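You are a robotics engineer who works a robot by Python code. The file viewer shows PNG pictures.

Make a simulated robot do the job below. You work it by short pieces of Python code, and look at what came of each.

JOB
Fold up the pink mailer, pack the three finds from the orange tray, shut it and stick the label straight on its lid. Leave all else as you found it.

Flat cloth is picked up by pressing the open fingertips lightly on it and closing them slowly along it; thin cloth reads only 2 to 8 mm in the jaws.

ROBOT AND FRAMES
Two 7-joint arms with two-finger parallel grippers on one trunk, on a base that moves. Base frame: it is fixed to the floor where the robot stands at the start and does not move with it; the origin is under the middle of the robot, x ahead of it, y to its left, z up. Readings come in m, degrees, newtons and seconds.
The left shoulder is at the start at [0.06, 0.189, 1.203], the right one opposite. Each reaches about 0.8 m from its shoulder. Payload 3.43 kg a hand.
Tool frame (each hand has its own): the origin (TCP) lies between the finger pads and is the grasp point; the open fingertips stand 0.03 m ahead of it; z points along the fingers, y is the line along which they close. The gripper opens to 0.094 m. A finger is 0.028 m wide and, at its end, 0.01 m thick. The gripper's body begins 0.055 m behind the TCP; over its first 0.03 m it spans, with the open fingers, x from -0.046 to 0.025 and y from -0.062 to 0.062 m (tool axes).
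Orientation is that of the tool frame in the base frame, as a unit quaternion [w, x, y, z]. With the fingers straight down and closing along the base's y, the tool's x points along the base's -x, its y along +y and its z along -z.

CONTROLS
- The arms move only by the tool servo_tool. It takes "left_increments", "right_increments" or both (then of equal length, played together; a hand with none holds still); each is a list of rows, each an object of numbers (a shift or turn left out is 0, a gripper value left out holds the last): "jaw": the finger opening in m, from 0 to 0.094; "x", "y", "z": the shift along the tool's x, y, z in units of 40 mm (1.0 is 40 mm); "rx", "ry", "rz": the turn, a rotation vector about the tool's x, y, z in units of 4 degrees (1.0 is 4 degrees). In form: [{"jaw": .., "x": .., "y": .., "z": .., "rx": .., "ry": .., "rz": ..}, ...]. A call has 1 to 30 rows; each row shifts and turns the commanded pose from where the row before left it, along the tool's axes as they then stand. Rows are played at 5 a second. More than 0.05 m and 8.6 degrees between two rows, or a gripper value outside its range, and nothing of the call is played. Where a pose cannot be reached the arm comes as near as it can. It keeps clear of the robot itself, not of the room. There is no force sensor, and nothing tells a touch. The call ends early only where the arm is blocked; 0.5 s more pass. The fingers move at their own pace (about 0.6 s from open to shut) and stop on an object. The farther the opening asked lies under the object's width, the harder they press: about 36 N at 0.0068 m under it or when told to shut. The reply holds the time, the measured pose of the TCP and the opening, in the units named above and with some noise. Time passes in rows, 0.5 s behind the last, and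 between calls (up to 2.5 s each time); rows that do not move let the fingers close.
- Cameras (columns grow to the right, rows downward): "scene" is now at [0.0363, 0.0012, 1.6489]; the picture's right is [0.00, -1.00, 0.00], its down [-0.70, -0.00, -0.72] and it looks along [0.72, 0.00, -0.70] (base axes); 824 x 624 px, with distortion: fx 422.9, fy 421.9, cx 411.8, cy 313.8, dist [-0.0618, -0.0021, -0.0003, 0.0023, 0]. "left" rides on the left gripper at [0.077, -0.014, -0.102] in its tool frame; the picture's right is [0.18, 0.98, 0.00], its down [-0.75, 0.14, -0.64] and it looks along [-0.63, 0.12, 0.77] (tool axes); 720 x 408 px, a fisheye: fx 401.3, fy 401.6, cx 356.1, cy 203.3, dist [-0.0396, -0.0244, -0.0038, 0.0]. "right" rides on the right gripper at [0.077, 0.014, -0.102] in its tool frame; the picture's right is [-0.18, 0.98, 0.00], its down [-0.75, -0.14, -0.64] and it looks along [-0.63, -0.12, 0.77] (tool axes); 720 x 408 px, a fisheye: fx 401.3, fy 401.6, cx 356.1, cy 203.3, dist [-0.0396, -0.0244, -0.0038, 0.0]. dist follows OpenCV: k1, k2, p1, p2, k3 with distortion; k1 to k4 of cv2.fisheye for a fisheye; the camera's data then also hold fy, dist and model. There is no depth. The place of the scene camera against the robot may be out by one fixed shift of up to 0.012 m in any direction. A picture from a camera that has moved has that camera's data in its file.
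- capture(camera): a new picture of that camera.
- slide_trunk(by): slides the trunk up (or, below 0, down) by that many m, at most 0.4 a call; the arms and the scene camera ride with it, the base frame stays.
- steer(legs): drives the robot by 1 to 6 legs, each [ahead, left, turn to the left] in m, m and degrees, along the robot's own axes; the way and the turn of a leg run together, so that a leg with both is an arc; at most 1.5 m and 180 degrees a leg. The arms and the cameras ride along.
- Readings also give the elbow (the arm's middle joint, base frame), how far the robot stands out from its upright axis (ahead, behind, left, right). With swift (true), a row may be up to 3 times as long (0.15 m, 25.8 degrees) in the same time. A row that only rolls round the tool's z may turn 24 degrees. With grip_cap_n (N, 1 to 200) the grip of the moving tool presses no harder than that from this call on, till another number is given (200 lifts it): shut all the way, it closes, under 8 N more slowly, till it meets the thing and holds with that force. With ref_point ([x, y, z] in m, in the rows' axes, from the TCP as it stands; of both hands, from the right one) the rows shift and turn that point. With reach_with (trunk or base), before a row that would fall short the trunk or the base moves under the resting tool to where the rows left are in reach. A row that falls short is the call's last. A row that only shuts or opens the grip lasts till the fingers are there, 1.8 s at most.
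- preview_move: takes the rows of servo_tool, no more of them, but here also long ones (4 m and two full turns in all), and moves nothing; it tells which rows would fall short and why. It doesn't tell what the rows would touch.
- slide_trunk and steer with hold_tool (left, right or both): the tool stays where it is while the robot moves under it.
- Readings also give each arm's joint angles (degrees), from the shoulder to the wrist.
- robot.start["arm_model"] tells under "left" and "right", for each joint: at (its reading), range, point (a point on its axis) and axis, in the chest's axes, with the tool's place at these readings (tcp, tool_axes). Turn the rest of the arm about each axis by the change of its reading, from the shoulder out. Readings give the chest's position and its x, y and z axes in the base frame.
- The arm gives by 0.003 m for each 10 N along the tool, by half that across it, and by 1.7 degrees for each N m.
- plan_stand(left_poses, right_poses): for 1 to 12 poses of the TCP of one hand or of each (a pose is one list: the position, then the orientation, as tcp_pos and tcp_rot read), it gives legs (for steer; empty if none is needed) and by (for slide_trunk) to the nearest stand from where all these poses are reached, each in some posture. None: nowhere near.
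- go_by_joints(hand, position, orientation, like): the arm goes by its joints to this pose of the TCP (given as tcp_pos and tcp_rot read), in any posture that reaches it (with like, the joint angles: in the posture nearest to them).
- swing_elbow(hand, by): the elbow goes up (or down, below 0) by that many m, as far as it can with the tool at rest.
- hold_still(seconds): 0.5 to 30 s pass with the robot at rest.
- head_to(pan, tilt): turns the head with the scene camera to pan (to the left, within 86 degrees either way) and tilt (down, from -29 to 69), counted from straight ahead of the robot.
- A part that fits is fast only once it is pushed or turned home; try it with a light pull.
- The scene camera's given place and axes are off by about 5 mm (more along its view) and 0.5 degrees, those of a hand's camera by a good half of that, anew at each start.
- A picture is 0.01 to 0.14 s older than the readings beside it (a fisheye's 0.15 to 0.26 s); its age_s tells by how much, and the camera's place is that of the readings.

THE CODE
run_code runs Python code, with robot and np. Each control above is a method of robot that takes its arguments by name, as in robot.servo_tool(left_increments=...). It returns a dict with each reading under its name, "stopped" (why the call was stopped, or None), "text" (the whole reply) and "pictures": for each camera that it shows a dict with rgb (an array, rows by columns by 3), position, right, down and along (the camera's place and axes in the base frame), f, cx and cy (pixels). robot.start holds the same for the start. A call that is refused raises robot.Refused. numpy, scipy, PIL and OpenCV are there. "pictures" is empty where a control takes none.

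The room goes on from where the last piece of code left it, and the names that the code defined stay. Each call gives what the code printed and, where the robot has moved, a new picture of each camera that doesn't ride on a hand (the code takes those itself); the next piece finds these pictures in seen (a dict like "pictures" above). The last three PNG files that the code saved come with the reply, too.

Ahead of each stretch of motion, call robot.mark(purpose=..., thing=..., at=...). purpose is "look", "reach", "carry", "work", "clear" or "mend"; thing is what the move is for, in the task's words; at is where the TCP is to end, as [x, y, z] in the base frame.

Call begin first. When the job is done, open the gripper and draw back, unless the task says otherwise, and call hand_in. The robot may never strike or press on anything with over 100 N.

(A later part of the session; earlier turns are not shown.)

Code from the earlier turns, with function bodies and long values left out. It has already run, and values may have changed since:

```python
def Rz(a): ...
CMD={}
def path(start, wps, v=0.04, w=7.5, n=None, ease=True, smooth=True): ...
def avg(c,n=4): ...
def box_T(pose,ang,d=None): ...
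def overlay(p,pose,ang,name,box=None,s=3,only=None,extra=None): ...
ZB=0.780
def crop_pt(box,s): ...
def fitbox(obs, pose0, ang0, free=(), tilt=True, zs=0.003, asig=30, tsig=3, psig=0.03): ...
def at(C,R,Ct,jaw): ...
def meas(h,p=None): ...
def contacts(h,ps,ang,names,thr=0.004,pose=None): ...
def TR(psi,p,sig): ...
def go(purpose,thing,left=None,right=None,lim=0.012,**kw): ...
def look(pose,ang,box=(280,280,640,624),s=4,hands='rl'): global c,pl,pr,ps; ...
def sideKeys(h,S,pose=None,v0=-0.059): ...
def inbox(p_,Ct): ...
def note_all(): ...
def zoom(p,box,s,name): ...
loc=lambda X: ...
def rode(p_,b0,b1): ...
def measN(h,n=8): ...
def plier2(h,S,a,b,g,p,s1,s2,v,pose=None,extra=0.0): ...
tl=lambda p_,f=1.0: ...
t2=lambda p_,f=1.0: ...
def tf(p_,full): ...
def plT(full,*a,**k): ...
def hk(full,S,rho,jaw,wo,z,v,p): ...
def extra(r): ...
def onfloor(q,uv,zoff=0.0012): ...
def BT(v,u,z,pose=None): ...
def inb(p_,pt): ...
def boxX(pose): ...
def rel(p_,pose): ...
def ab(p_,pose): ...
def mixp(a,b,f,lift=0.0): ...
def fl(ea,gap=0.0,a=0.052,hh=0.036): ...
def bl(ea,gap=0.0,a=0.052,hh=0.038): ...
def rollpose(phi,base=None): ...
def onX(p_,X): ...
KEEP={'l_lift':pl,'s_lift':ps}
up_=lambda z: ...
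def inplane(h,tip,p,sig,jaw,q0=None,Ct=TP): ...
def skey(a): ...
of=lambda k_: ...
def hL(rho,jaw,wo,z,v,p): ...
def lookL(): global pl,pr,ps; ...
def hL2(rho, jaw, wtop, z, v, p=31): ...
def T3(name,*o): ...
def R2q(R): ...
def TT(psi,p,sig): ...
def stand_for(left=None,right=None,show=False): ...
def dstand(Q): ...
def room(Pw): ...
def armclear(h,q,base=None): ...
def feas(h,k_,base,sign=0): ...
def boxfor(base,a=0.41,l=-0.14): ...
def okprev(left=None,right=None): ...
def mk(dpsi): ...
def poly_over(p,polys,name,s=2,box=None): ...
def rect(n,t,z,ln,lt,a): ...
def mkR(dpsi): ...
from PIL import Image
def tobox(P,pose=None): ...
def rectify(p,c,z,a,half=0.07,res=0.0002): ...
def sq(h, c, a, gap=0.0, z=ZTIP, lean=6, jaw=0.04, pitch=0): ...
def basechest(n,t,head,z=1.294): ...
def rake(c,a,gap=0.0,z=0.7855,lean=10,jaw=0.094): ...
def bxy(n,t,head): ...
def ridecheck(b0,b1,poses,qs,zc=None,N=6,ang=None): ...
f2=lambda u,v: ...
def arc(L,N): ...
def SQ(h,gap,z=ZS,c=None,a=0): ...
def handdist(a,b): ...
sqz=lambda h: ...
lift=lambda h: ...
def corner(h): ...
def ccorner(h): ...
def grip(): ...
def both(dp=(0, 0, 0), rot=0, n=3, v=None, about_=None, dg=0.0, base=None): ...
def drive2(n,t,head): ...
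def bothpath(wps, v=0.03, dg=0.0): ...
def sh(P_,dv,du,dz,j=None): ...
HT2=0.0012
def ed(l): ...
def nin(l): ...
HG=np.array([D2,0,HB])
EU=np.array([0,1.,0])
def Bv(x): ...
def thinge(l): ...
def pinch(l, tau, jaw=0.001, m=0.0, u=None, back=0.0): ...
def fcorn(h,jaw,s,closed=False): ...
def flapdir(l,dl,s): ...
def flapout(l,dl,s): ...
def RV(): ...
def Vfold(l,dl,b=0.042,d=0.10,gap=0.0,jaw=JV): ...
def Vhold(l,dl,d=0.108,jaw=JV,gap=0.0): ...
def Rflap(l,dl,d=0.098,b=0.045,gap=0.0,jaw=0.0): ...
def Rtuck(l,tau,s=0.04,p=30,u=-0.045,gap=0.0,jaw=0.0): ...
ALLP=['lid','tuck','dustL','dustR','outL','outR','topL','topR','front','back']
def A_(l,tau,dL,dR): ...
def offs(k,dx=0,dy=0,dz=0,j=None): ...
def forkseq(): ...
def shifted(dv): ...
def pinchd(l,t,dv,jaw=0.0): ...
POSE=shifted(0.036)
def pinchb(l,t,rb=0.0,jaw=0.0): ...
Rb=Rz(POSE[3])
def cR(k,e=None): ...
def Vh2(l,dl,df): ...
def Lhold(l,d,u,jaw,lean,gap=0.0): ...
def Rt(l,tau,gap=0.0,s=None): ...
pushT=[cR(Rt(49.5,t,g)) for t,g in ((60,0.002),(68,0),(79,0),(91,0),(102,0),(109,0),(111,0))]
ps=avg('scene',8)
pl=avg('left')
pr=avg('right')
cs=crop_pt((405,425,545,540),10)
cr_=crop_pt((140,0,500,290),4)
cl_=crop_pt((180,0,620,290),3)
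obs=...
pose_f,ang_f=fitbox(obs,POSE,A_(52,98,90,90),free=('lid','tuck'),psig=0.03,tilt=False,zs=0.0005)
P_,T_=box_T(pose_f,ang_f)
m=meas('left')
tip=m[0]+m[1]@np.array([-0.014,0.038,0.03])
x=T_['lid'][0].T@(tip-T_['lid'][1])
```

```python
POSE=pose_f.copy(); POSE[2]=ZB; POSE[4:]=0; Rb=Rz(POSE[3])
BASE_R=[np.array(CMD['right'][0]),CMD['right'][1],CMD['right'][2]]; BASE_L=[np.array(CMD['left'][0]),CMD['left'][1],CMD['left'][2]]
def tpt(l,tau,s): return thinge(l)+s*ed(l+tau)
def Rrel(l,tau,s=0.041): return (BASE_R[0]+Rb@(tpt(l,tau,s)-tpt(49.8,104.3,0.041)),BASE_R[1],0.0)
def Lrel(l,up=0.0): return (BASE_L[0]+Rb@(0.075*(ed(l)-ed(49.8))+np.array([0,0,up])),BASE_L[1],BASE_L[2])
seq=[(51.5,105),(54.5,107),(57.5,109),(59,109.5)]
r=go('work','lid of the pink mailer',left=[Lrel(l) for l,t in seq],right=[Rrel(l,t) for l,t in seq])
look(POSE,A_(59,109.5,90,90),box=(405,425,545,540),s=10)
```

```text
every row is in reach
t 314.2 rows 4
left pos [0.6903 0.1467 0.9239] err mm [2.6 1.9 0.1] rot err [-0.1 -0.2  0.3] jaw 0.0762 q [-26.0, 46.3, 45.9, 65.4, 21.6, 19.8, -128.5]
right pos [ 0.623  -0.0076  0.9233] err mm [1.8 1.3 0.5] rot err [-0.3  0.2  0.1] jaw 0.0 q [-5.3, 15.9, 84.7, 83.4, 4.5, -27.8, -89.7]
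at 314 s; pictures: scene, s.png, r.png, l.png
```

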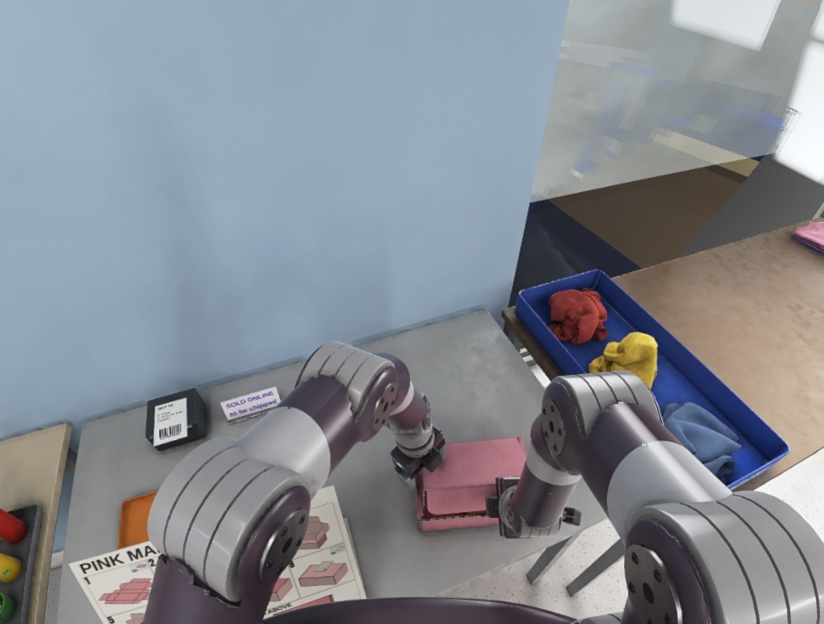

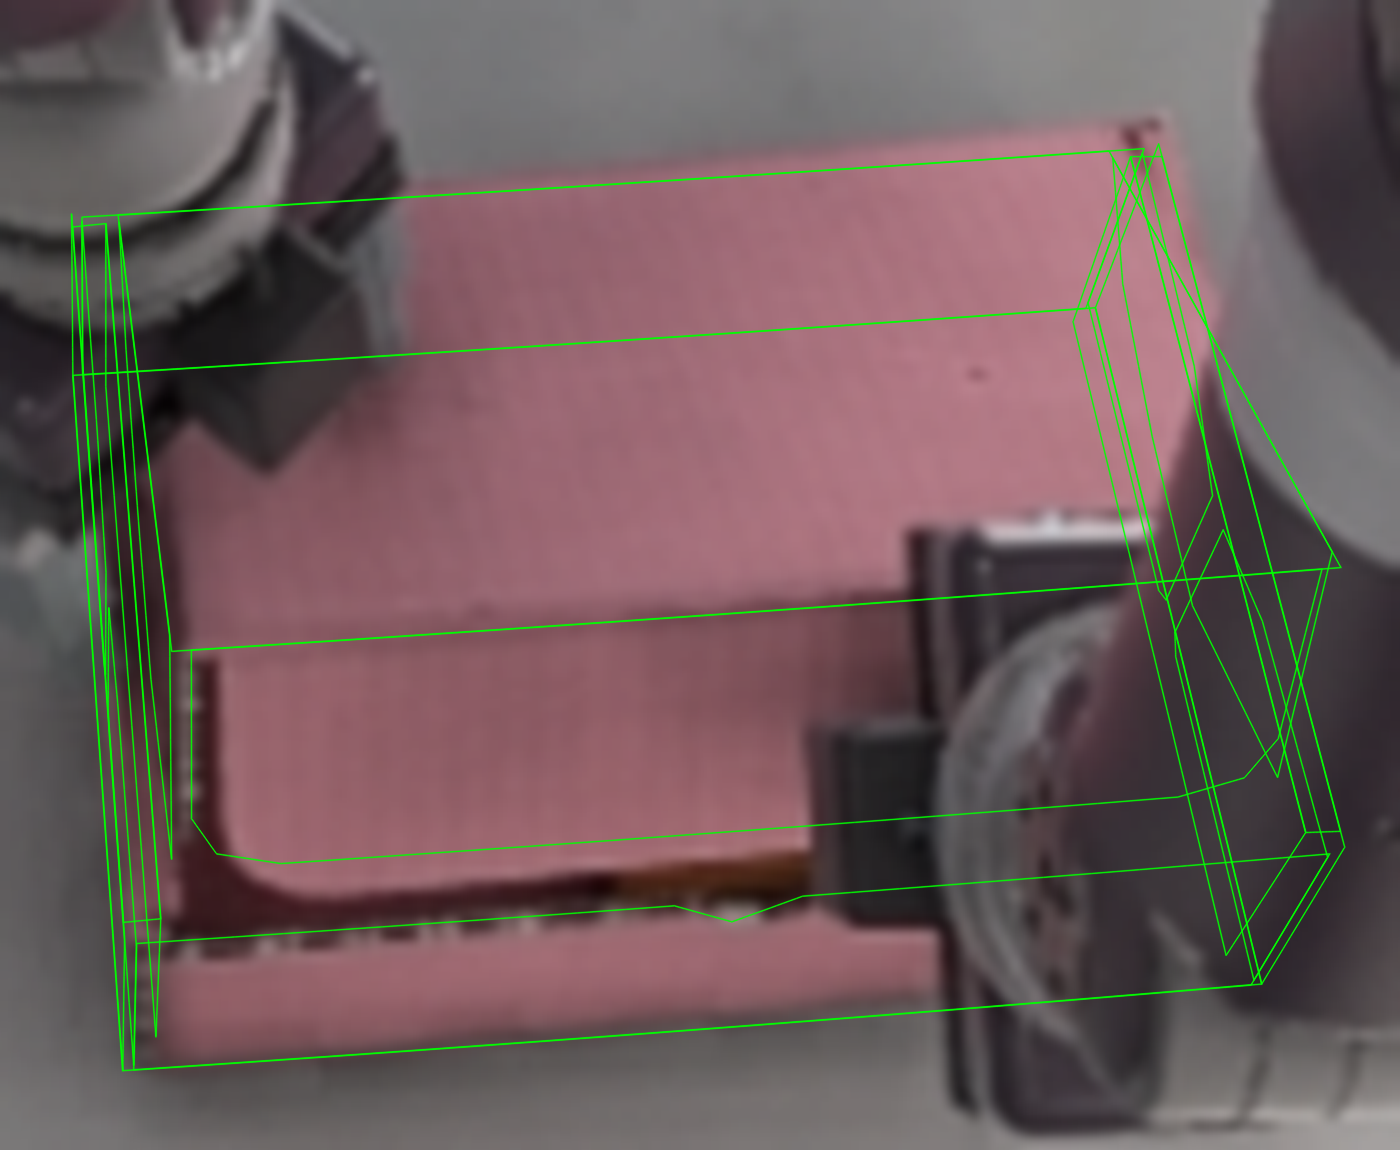

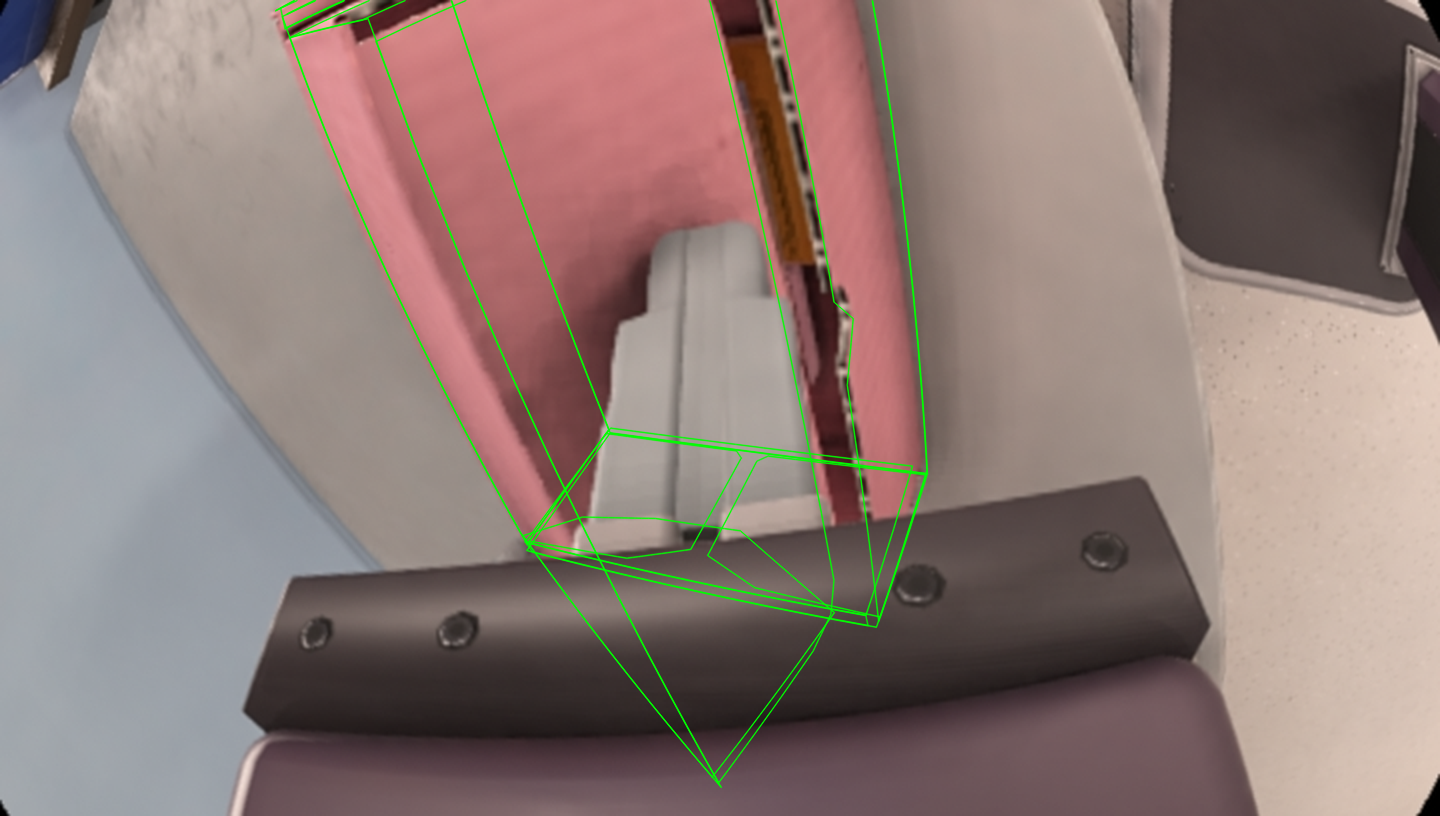

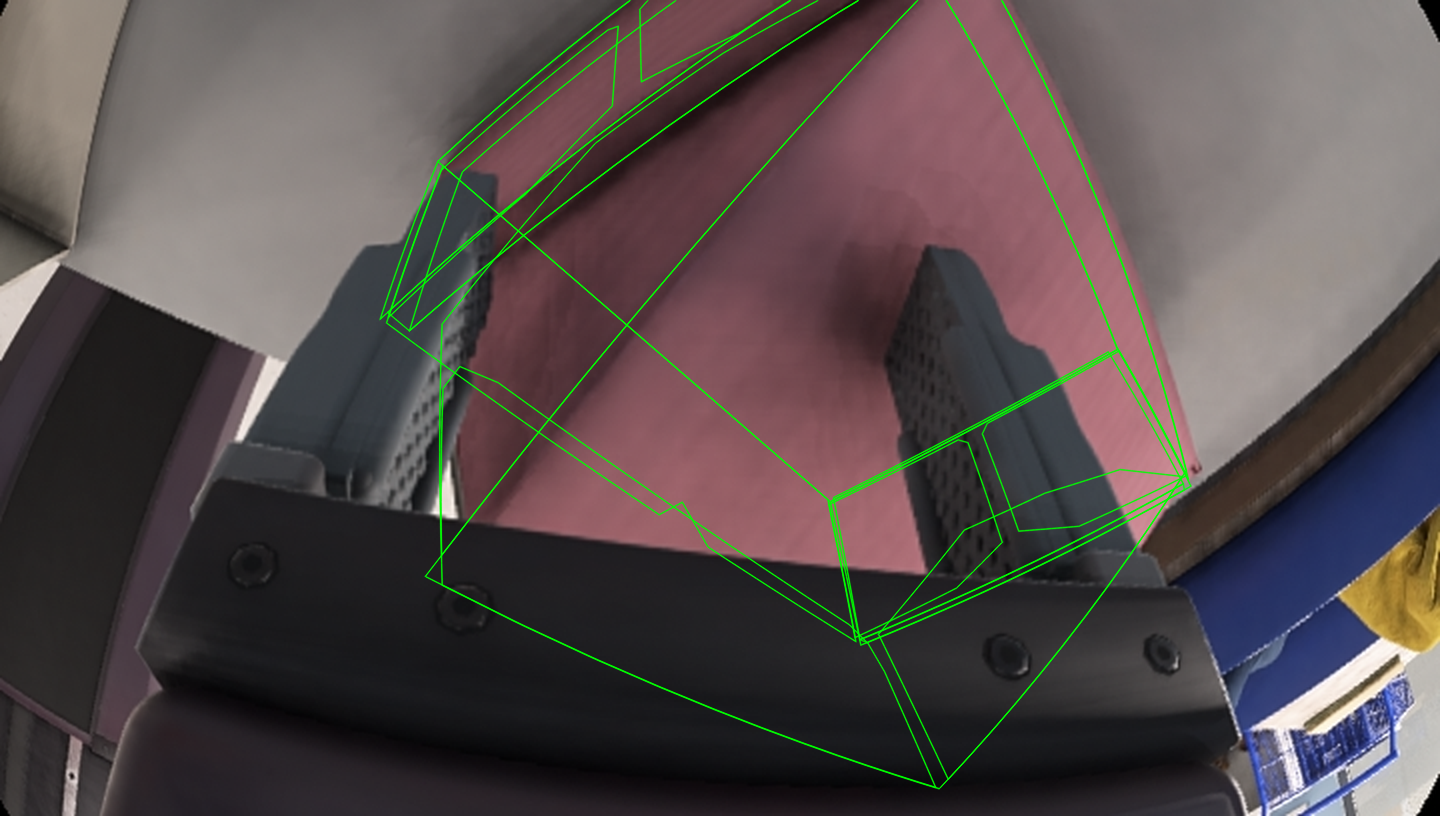

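```python
seq=[(61,110.5),(64,112),(67,112.5),(68.5,112.5)]
r=go('work','lid of the pink mailer',left=[Lrel(l) for l,t in seq],right=[Rrel(l,t) for l,t in seq])
ps=avg('scene'); pl=avg('left'); pr=avg('right')
zoom(ps,(405,425,545,540),10,'s.png'); Image.fromarray(pr['rgb']).resize((1440,816),Image.LANCZOS).save('r.png'); Image.fromarray(pl['rgb']).resize((1440,816),Image.LANCZOS).save('l.png')
```

```text
every row is in reach
t 315.3 rows 4
left pos [0.6838 0.1455 0.9133] err mm [1.6 1.4 0.7] rot err [-0.2 -0.2  0.6] jaw 0.0762 q [-26.4, 47.3, 46.8, 64.7, 22.8, 18.6, -129.0]
right pos [ 0.619  -0.0075  0.8992] err mm [0.3 1.8 0.4] rot err [-0.3  0.5  0.1] jaw 0.0 q [-5.6, 21.8, 85.7, 78.4, 4.6, -29.7, -89.5]
at 315 s; pictures: scene, s.png, r.png, l.png
```

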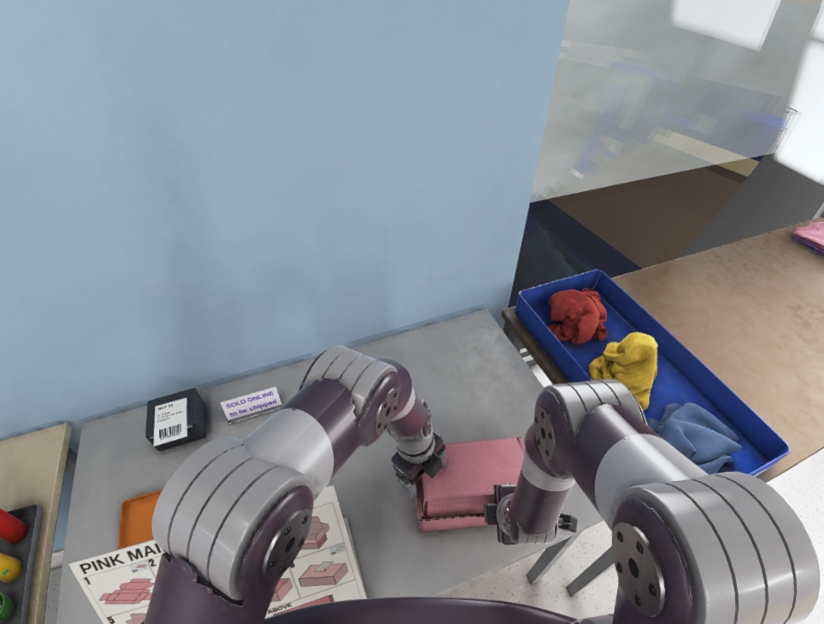

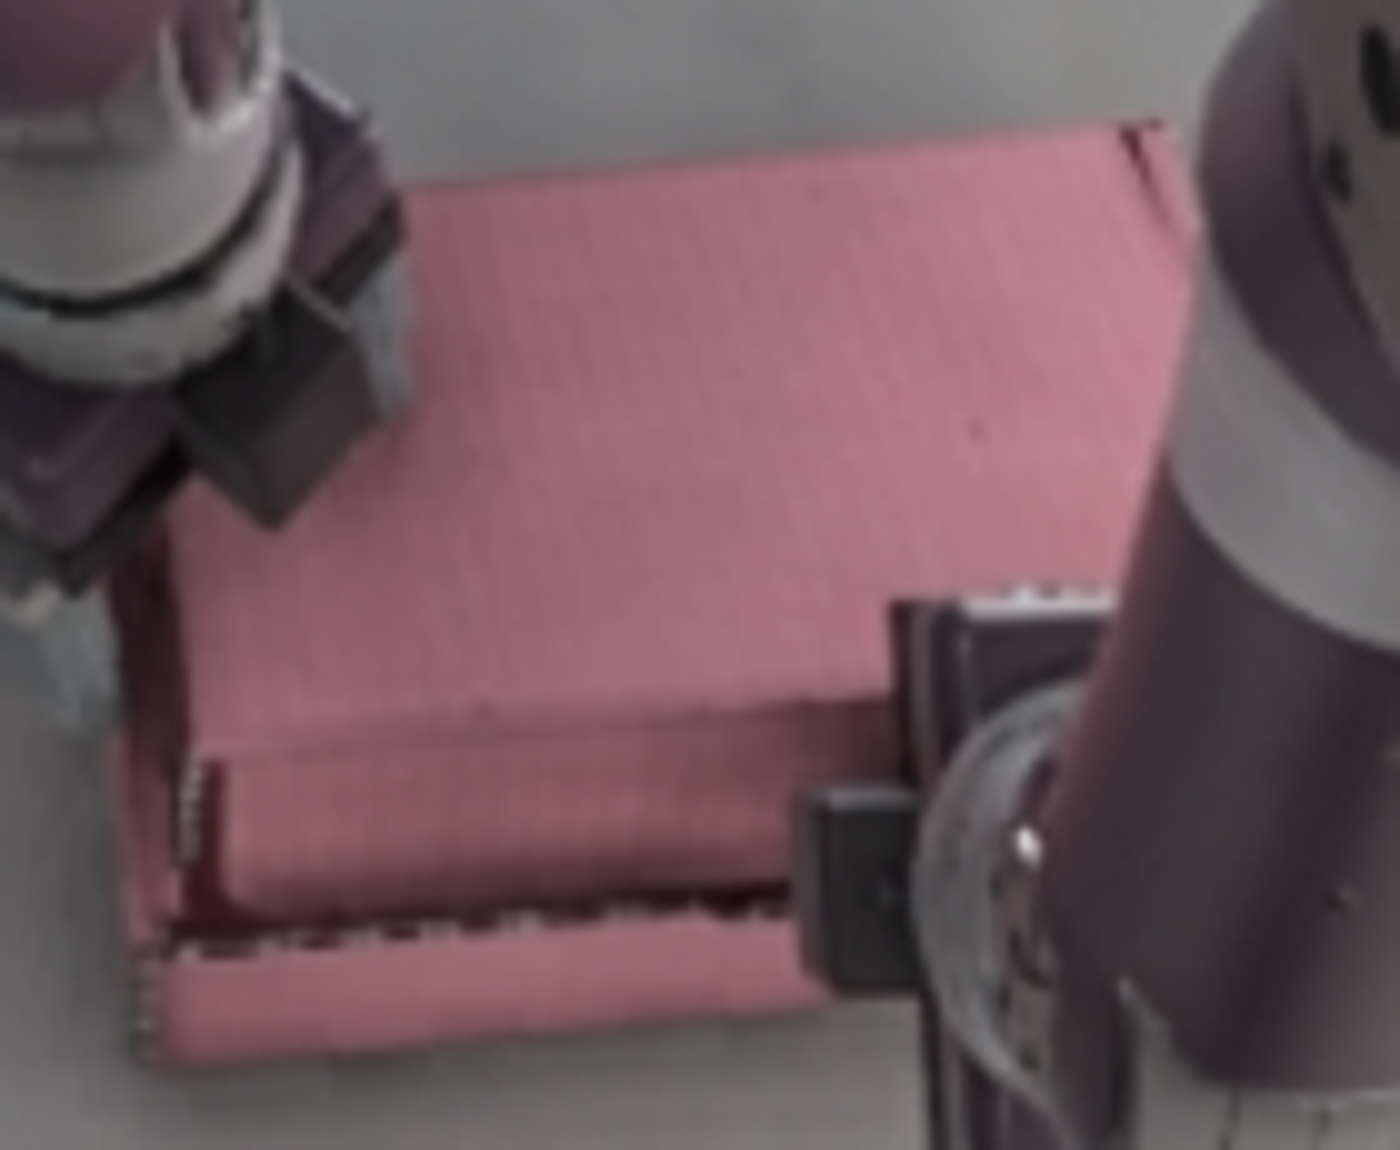

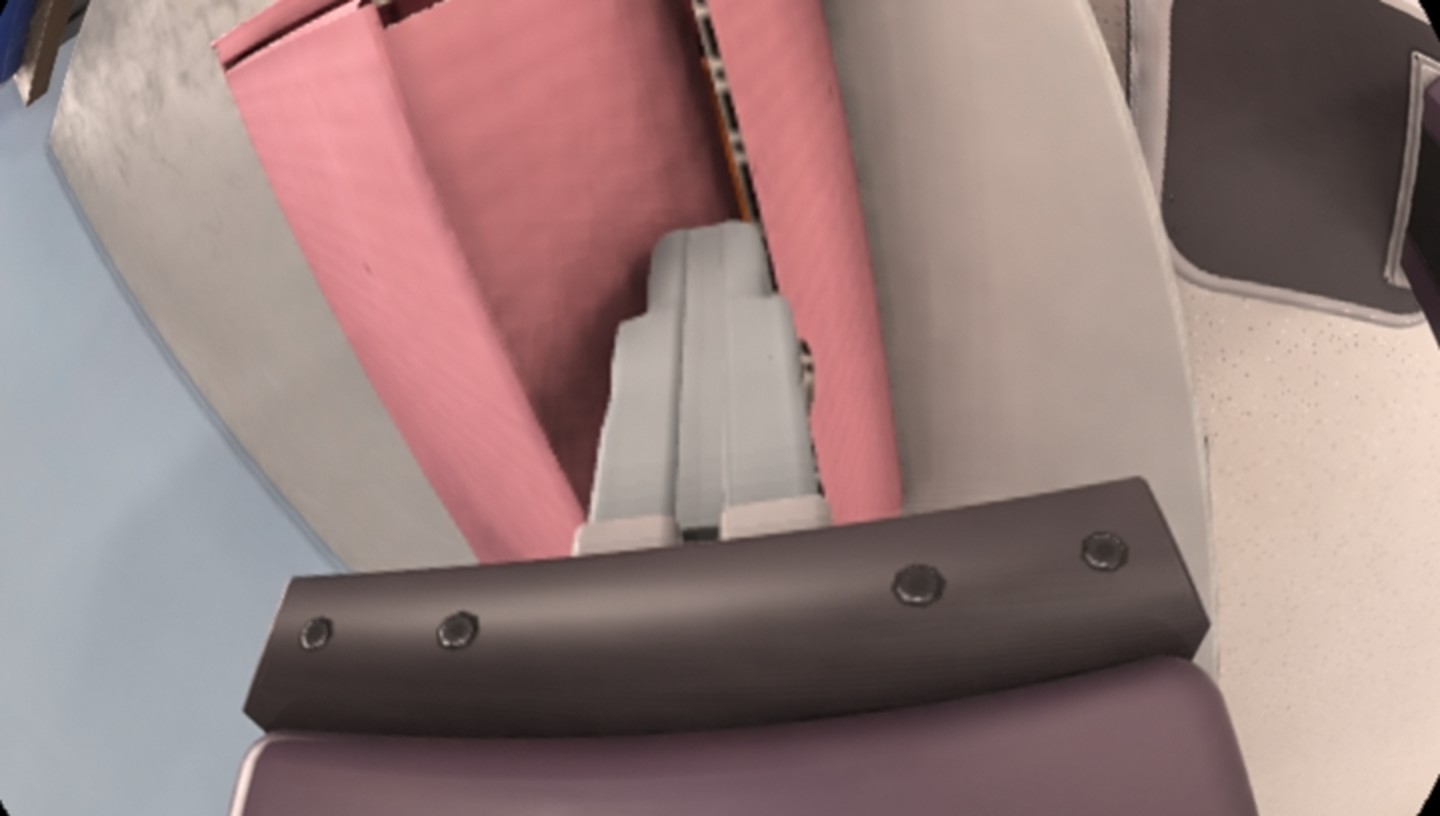

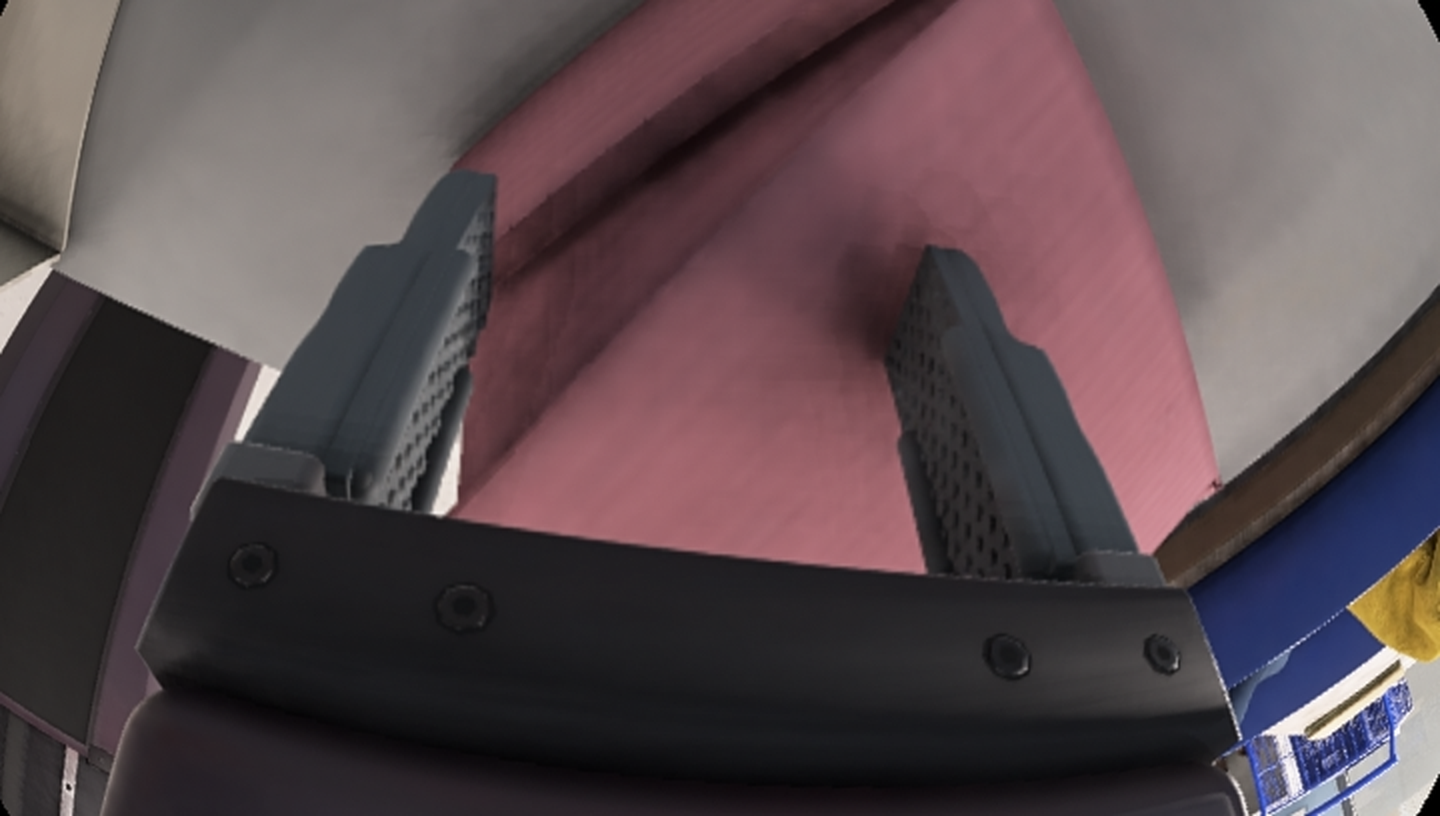

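```python
POSE[:3]+=Rb@np.array([0.0025,0,0]); POSE[3]+=0.5; Rb=Rz(POSE[3])
Rr=CMD['right'][1]; UP=-0.025
def Rl(l,gap=0.0,d=0.135): return at(Bv(HG+d*ed(l)+EU*UP+(HT2+gap)*(-nin(l))),Rr,(0,0.009,0.03),0.0)
C0=CMD['right']
w1=(C0[0]+Rb@np.array([-0.012,0.001,0.006]),Rr,0.0); w2=(C0[0]+Rb@np.array([-0.014,0.006,0.048]),Rr,0.0); w3=(Rl(68,0.014)[0]+Rb@np.array([-0.008,-0.002,0.004]),Rr,0.0)
rp=path(C0,[w1,w2,w3,Rl(68,0.004)],v=0.024)
print([contacts('right',x,A_(68,103,90,90),ALLP,0.006) for x in rp])
r=go('reach','lid of the pink mailer',right=rp)
if r and not r['stopped']:
    rp=[Rl(l) for l in (70,75,81,86,89.5,91.3,91.5)]
    L0_=CMD['left']; lp=path(L0_,[(L0_[0]+Rb@np.array([0.004,0.006,0.025]),L0_[1],L0_[2]),(L0_[0]+Rb@np.array([0.02,0.035,0.07]),TR(-90,4,-125),0.06)],n=len(rp))
    r=go('work','lid of the pink mailer',right=rp,left=lp)
look(POSE,A_(90,90,90,90),box=(405,425,555,545),s=9)
```

```text
[{}, {}, {}, {}, {}, {}, {'lid:tip': 4.6}]
every row is in reach
t 317.0 rows 7
right pos [0.662  0.0133 0.9465] err mm [3.  3.2 2.1] rot err [-0.2  0.1  0.2] jaw 0.0 q [-8.7, 16.4, 77.4, 83.0, 9.9, -20.7, -91.8]
every row is in reach
t 319.1 rows 7
left pos [0.6987 0.1847 0.9816] err mm [ 1.3  3.2 -1. ] rot err [-0.   0.   0.3] jaw 0.0599 q [-22.6, 36.9, 44.0, 72.9, 8.4, 24.5, -105.8]
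right pos [0.6489 0.0119 0.8884] err mm [1.6 3.3 1.8] rot err [-0.3 -0.   0.2] jaw 0.0 q [-9.0, 31.0, 77.4, 75.4, 7.8, -28.0, -89.3]
at 319 s; pictures: scene, s.png, r.png, l.png
```

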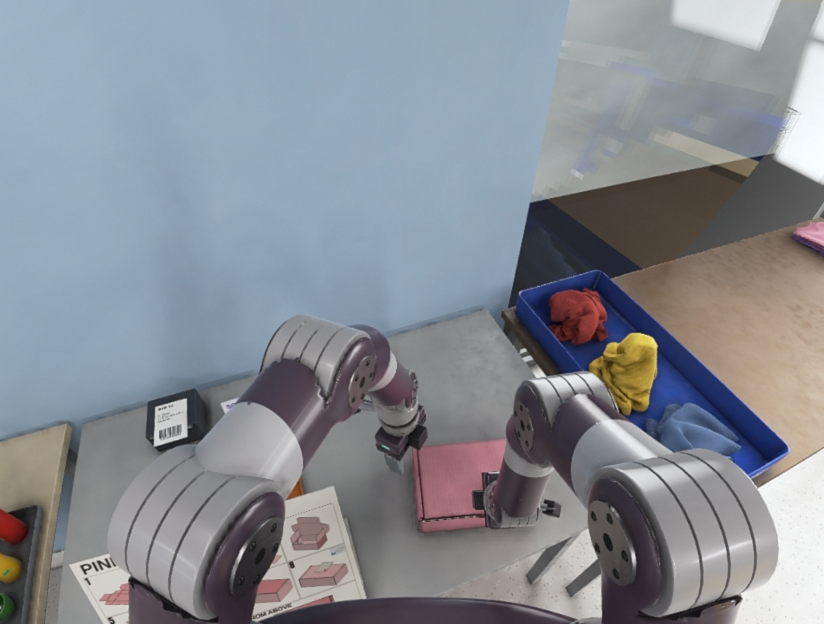

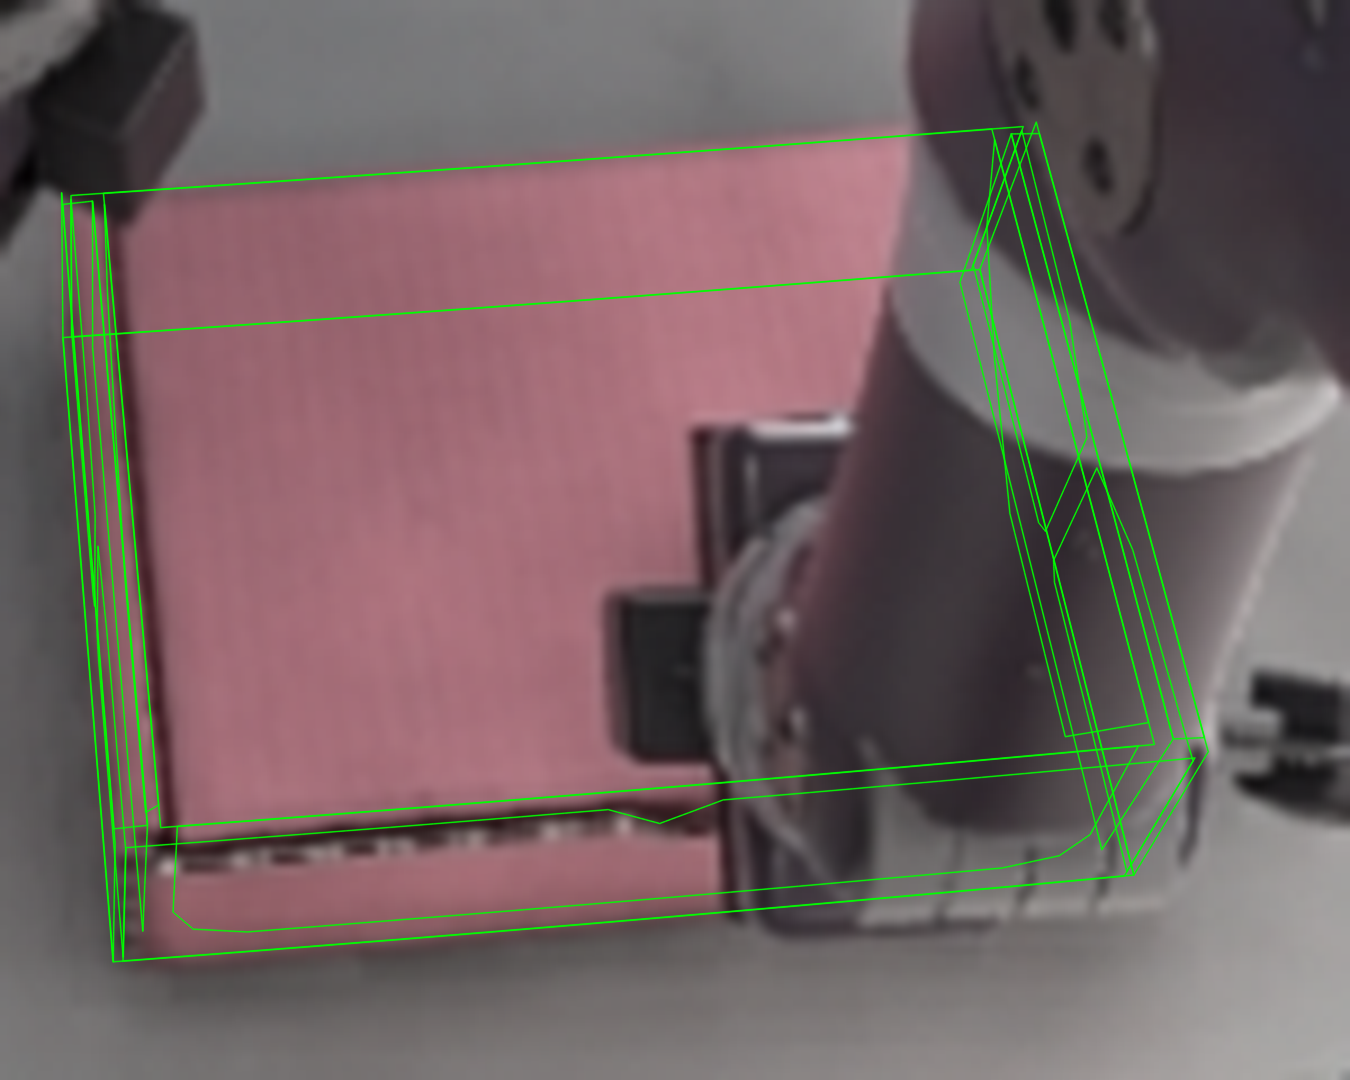

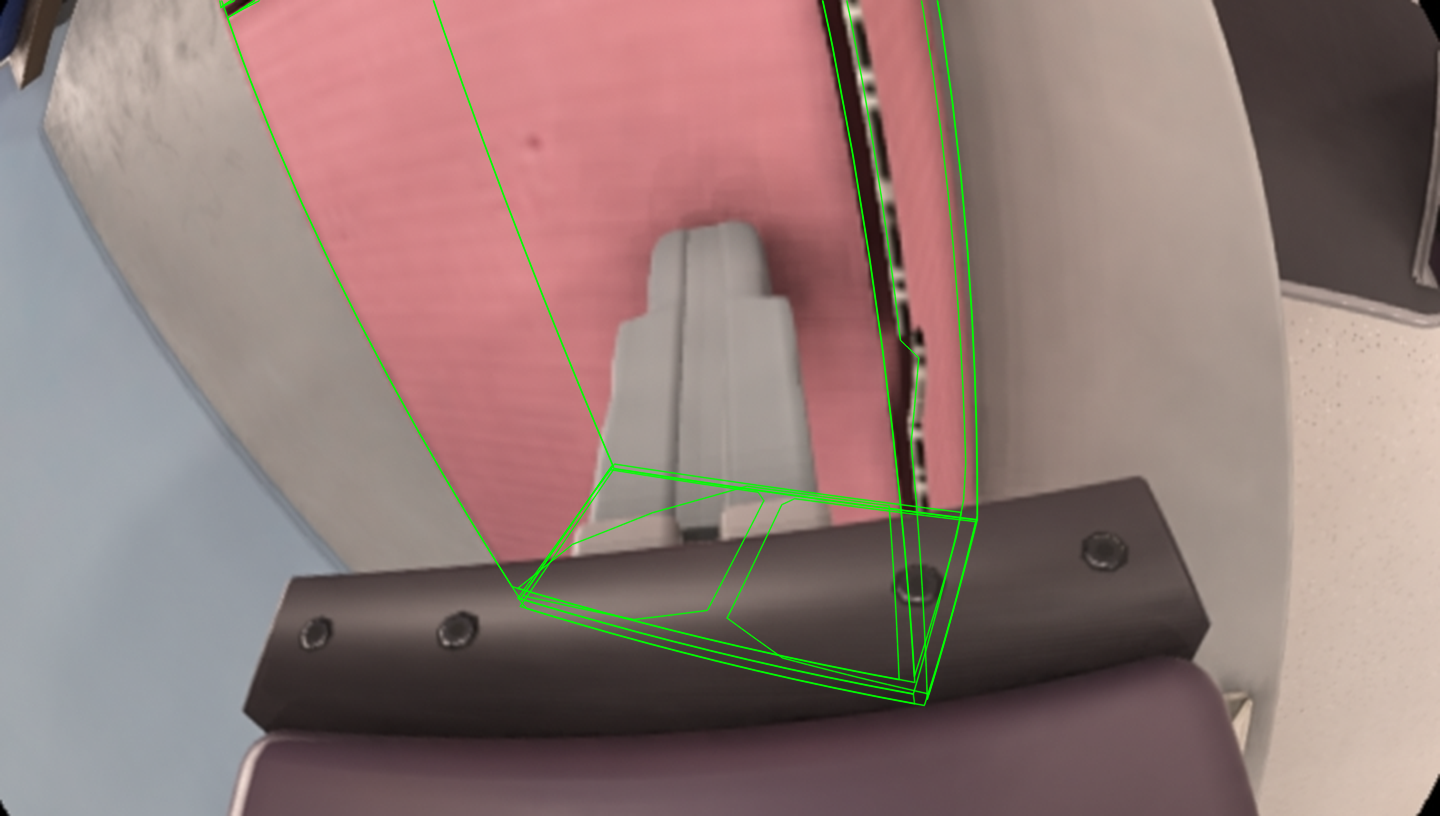

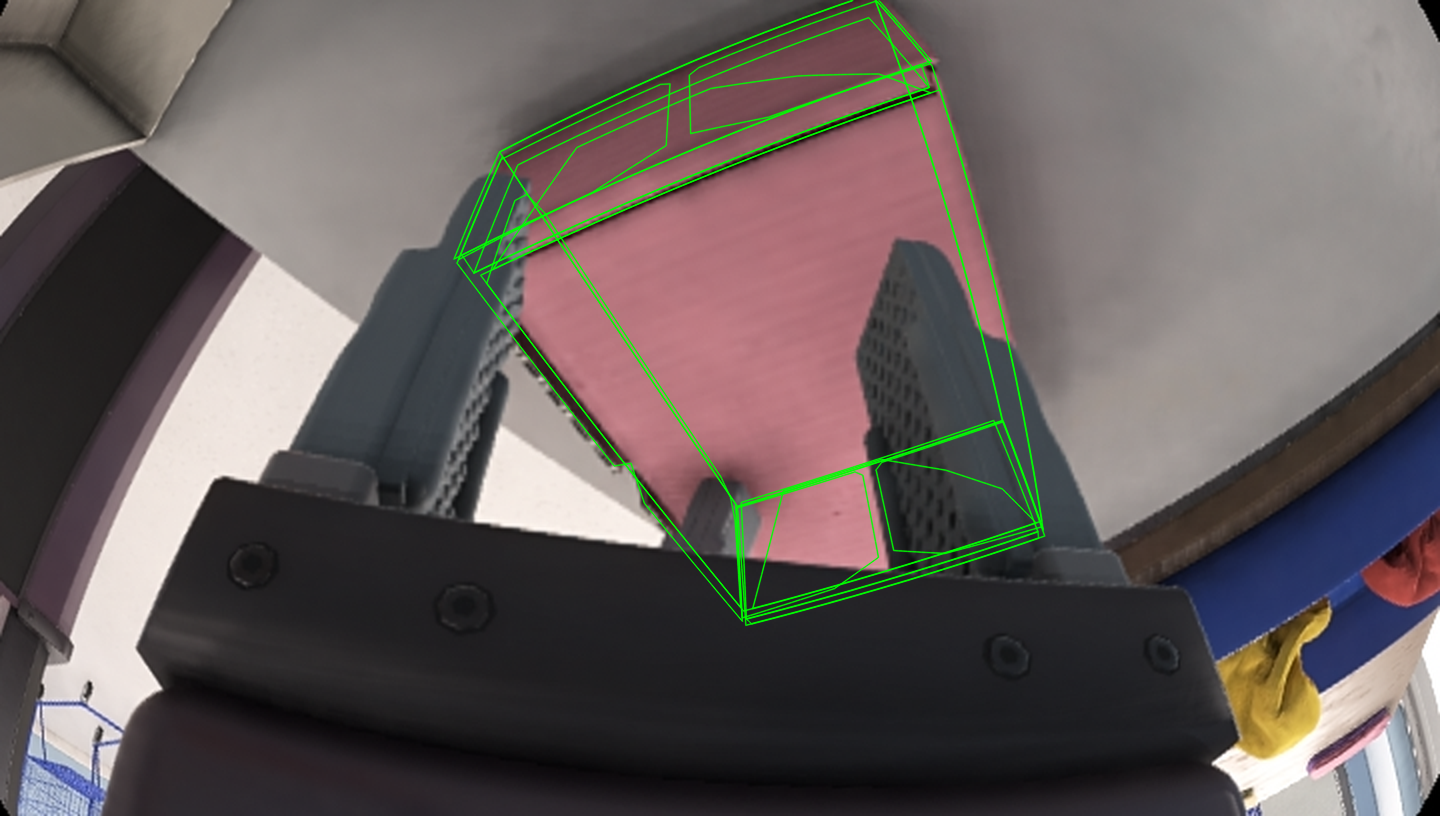

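```python
C0=CMD['right']
r=go('work','lid of the pink mailer',right=[(C0[0]+np.array([0,0,-0.0025]),C0[1],0.0)])
KEEP['r_pressed']=avg('right'); KEEP['s_pressed']=avg('scene')
C0=CMD['right']
rp=path(C0,[(C0[0]+Rb@np.array([0,-0.002,0.02]),C0[1],0.0),(C0[0]+Rb@np.array([0.0,-0.05,0.06]),C0[1],0.0),(C0[0]+Rb@np.array([0.0,-0.12,0.09]),C0[1],0.0)],v=0.03)
r=go('clear','lid of the pink mailer',right=rp)
look(POSE,A_(90,90,90,90),box=(405,425,555,545),s=9)
zoom(ps,(405,425,555,545),9,'s.png')
```

```text
every row is in reach
t 319.8 rows 1
right pos [0.6494 0.0111 0.8875] err mm [2.1 2.5 3.4] rot err [-0.3 -0.   0.1] jaw 0.0 q [-8.8, 31.6, 77.3, 75.0, 7.4, -27.9, -89.2]
every row is in reach
t 321.7 rows 7
right pos [ 0.6636 -0.1095  0.9745] err mm [0.5 0.9 0.4] rot err [-0.1 -0.   0.1] jaw 0.0 q [19.2, 14.8, 69.7, 91.5, -23.1, -20.3, -86.4]
at 322 s; pictures: scene, r.png, l.png, s.png
```

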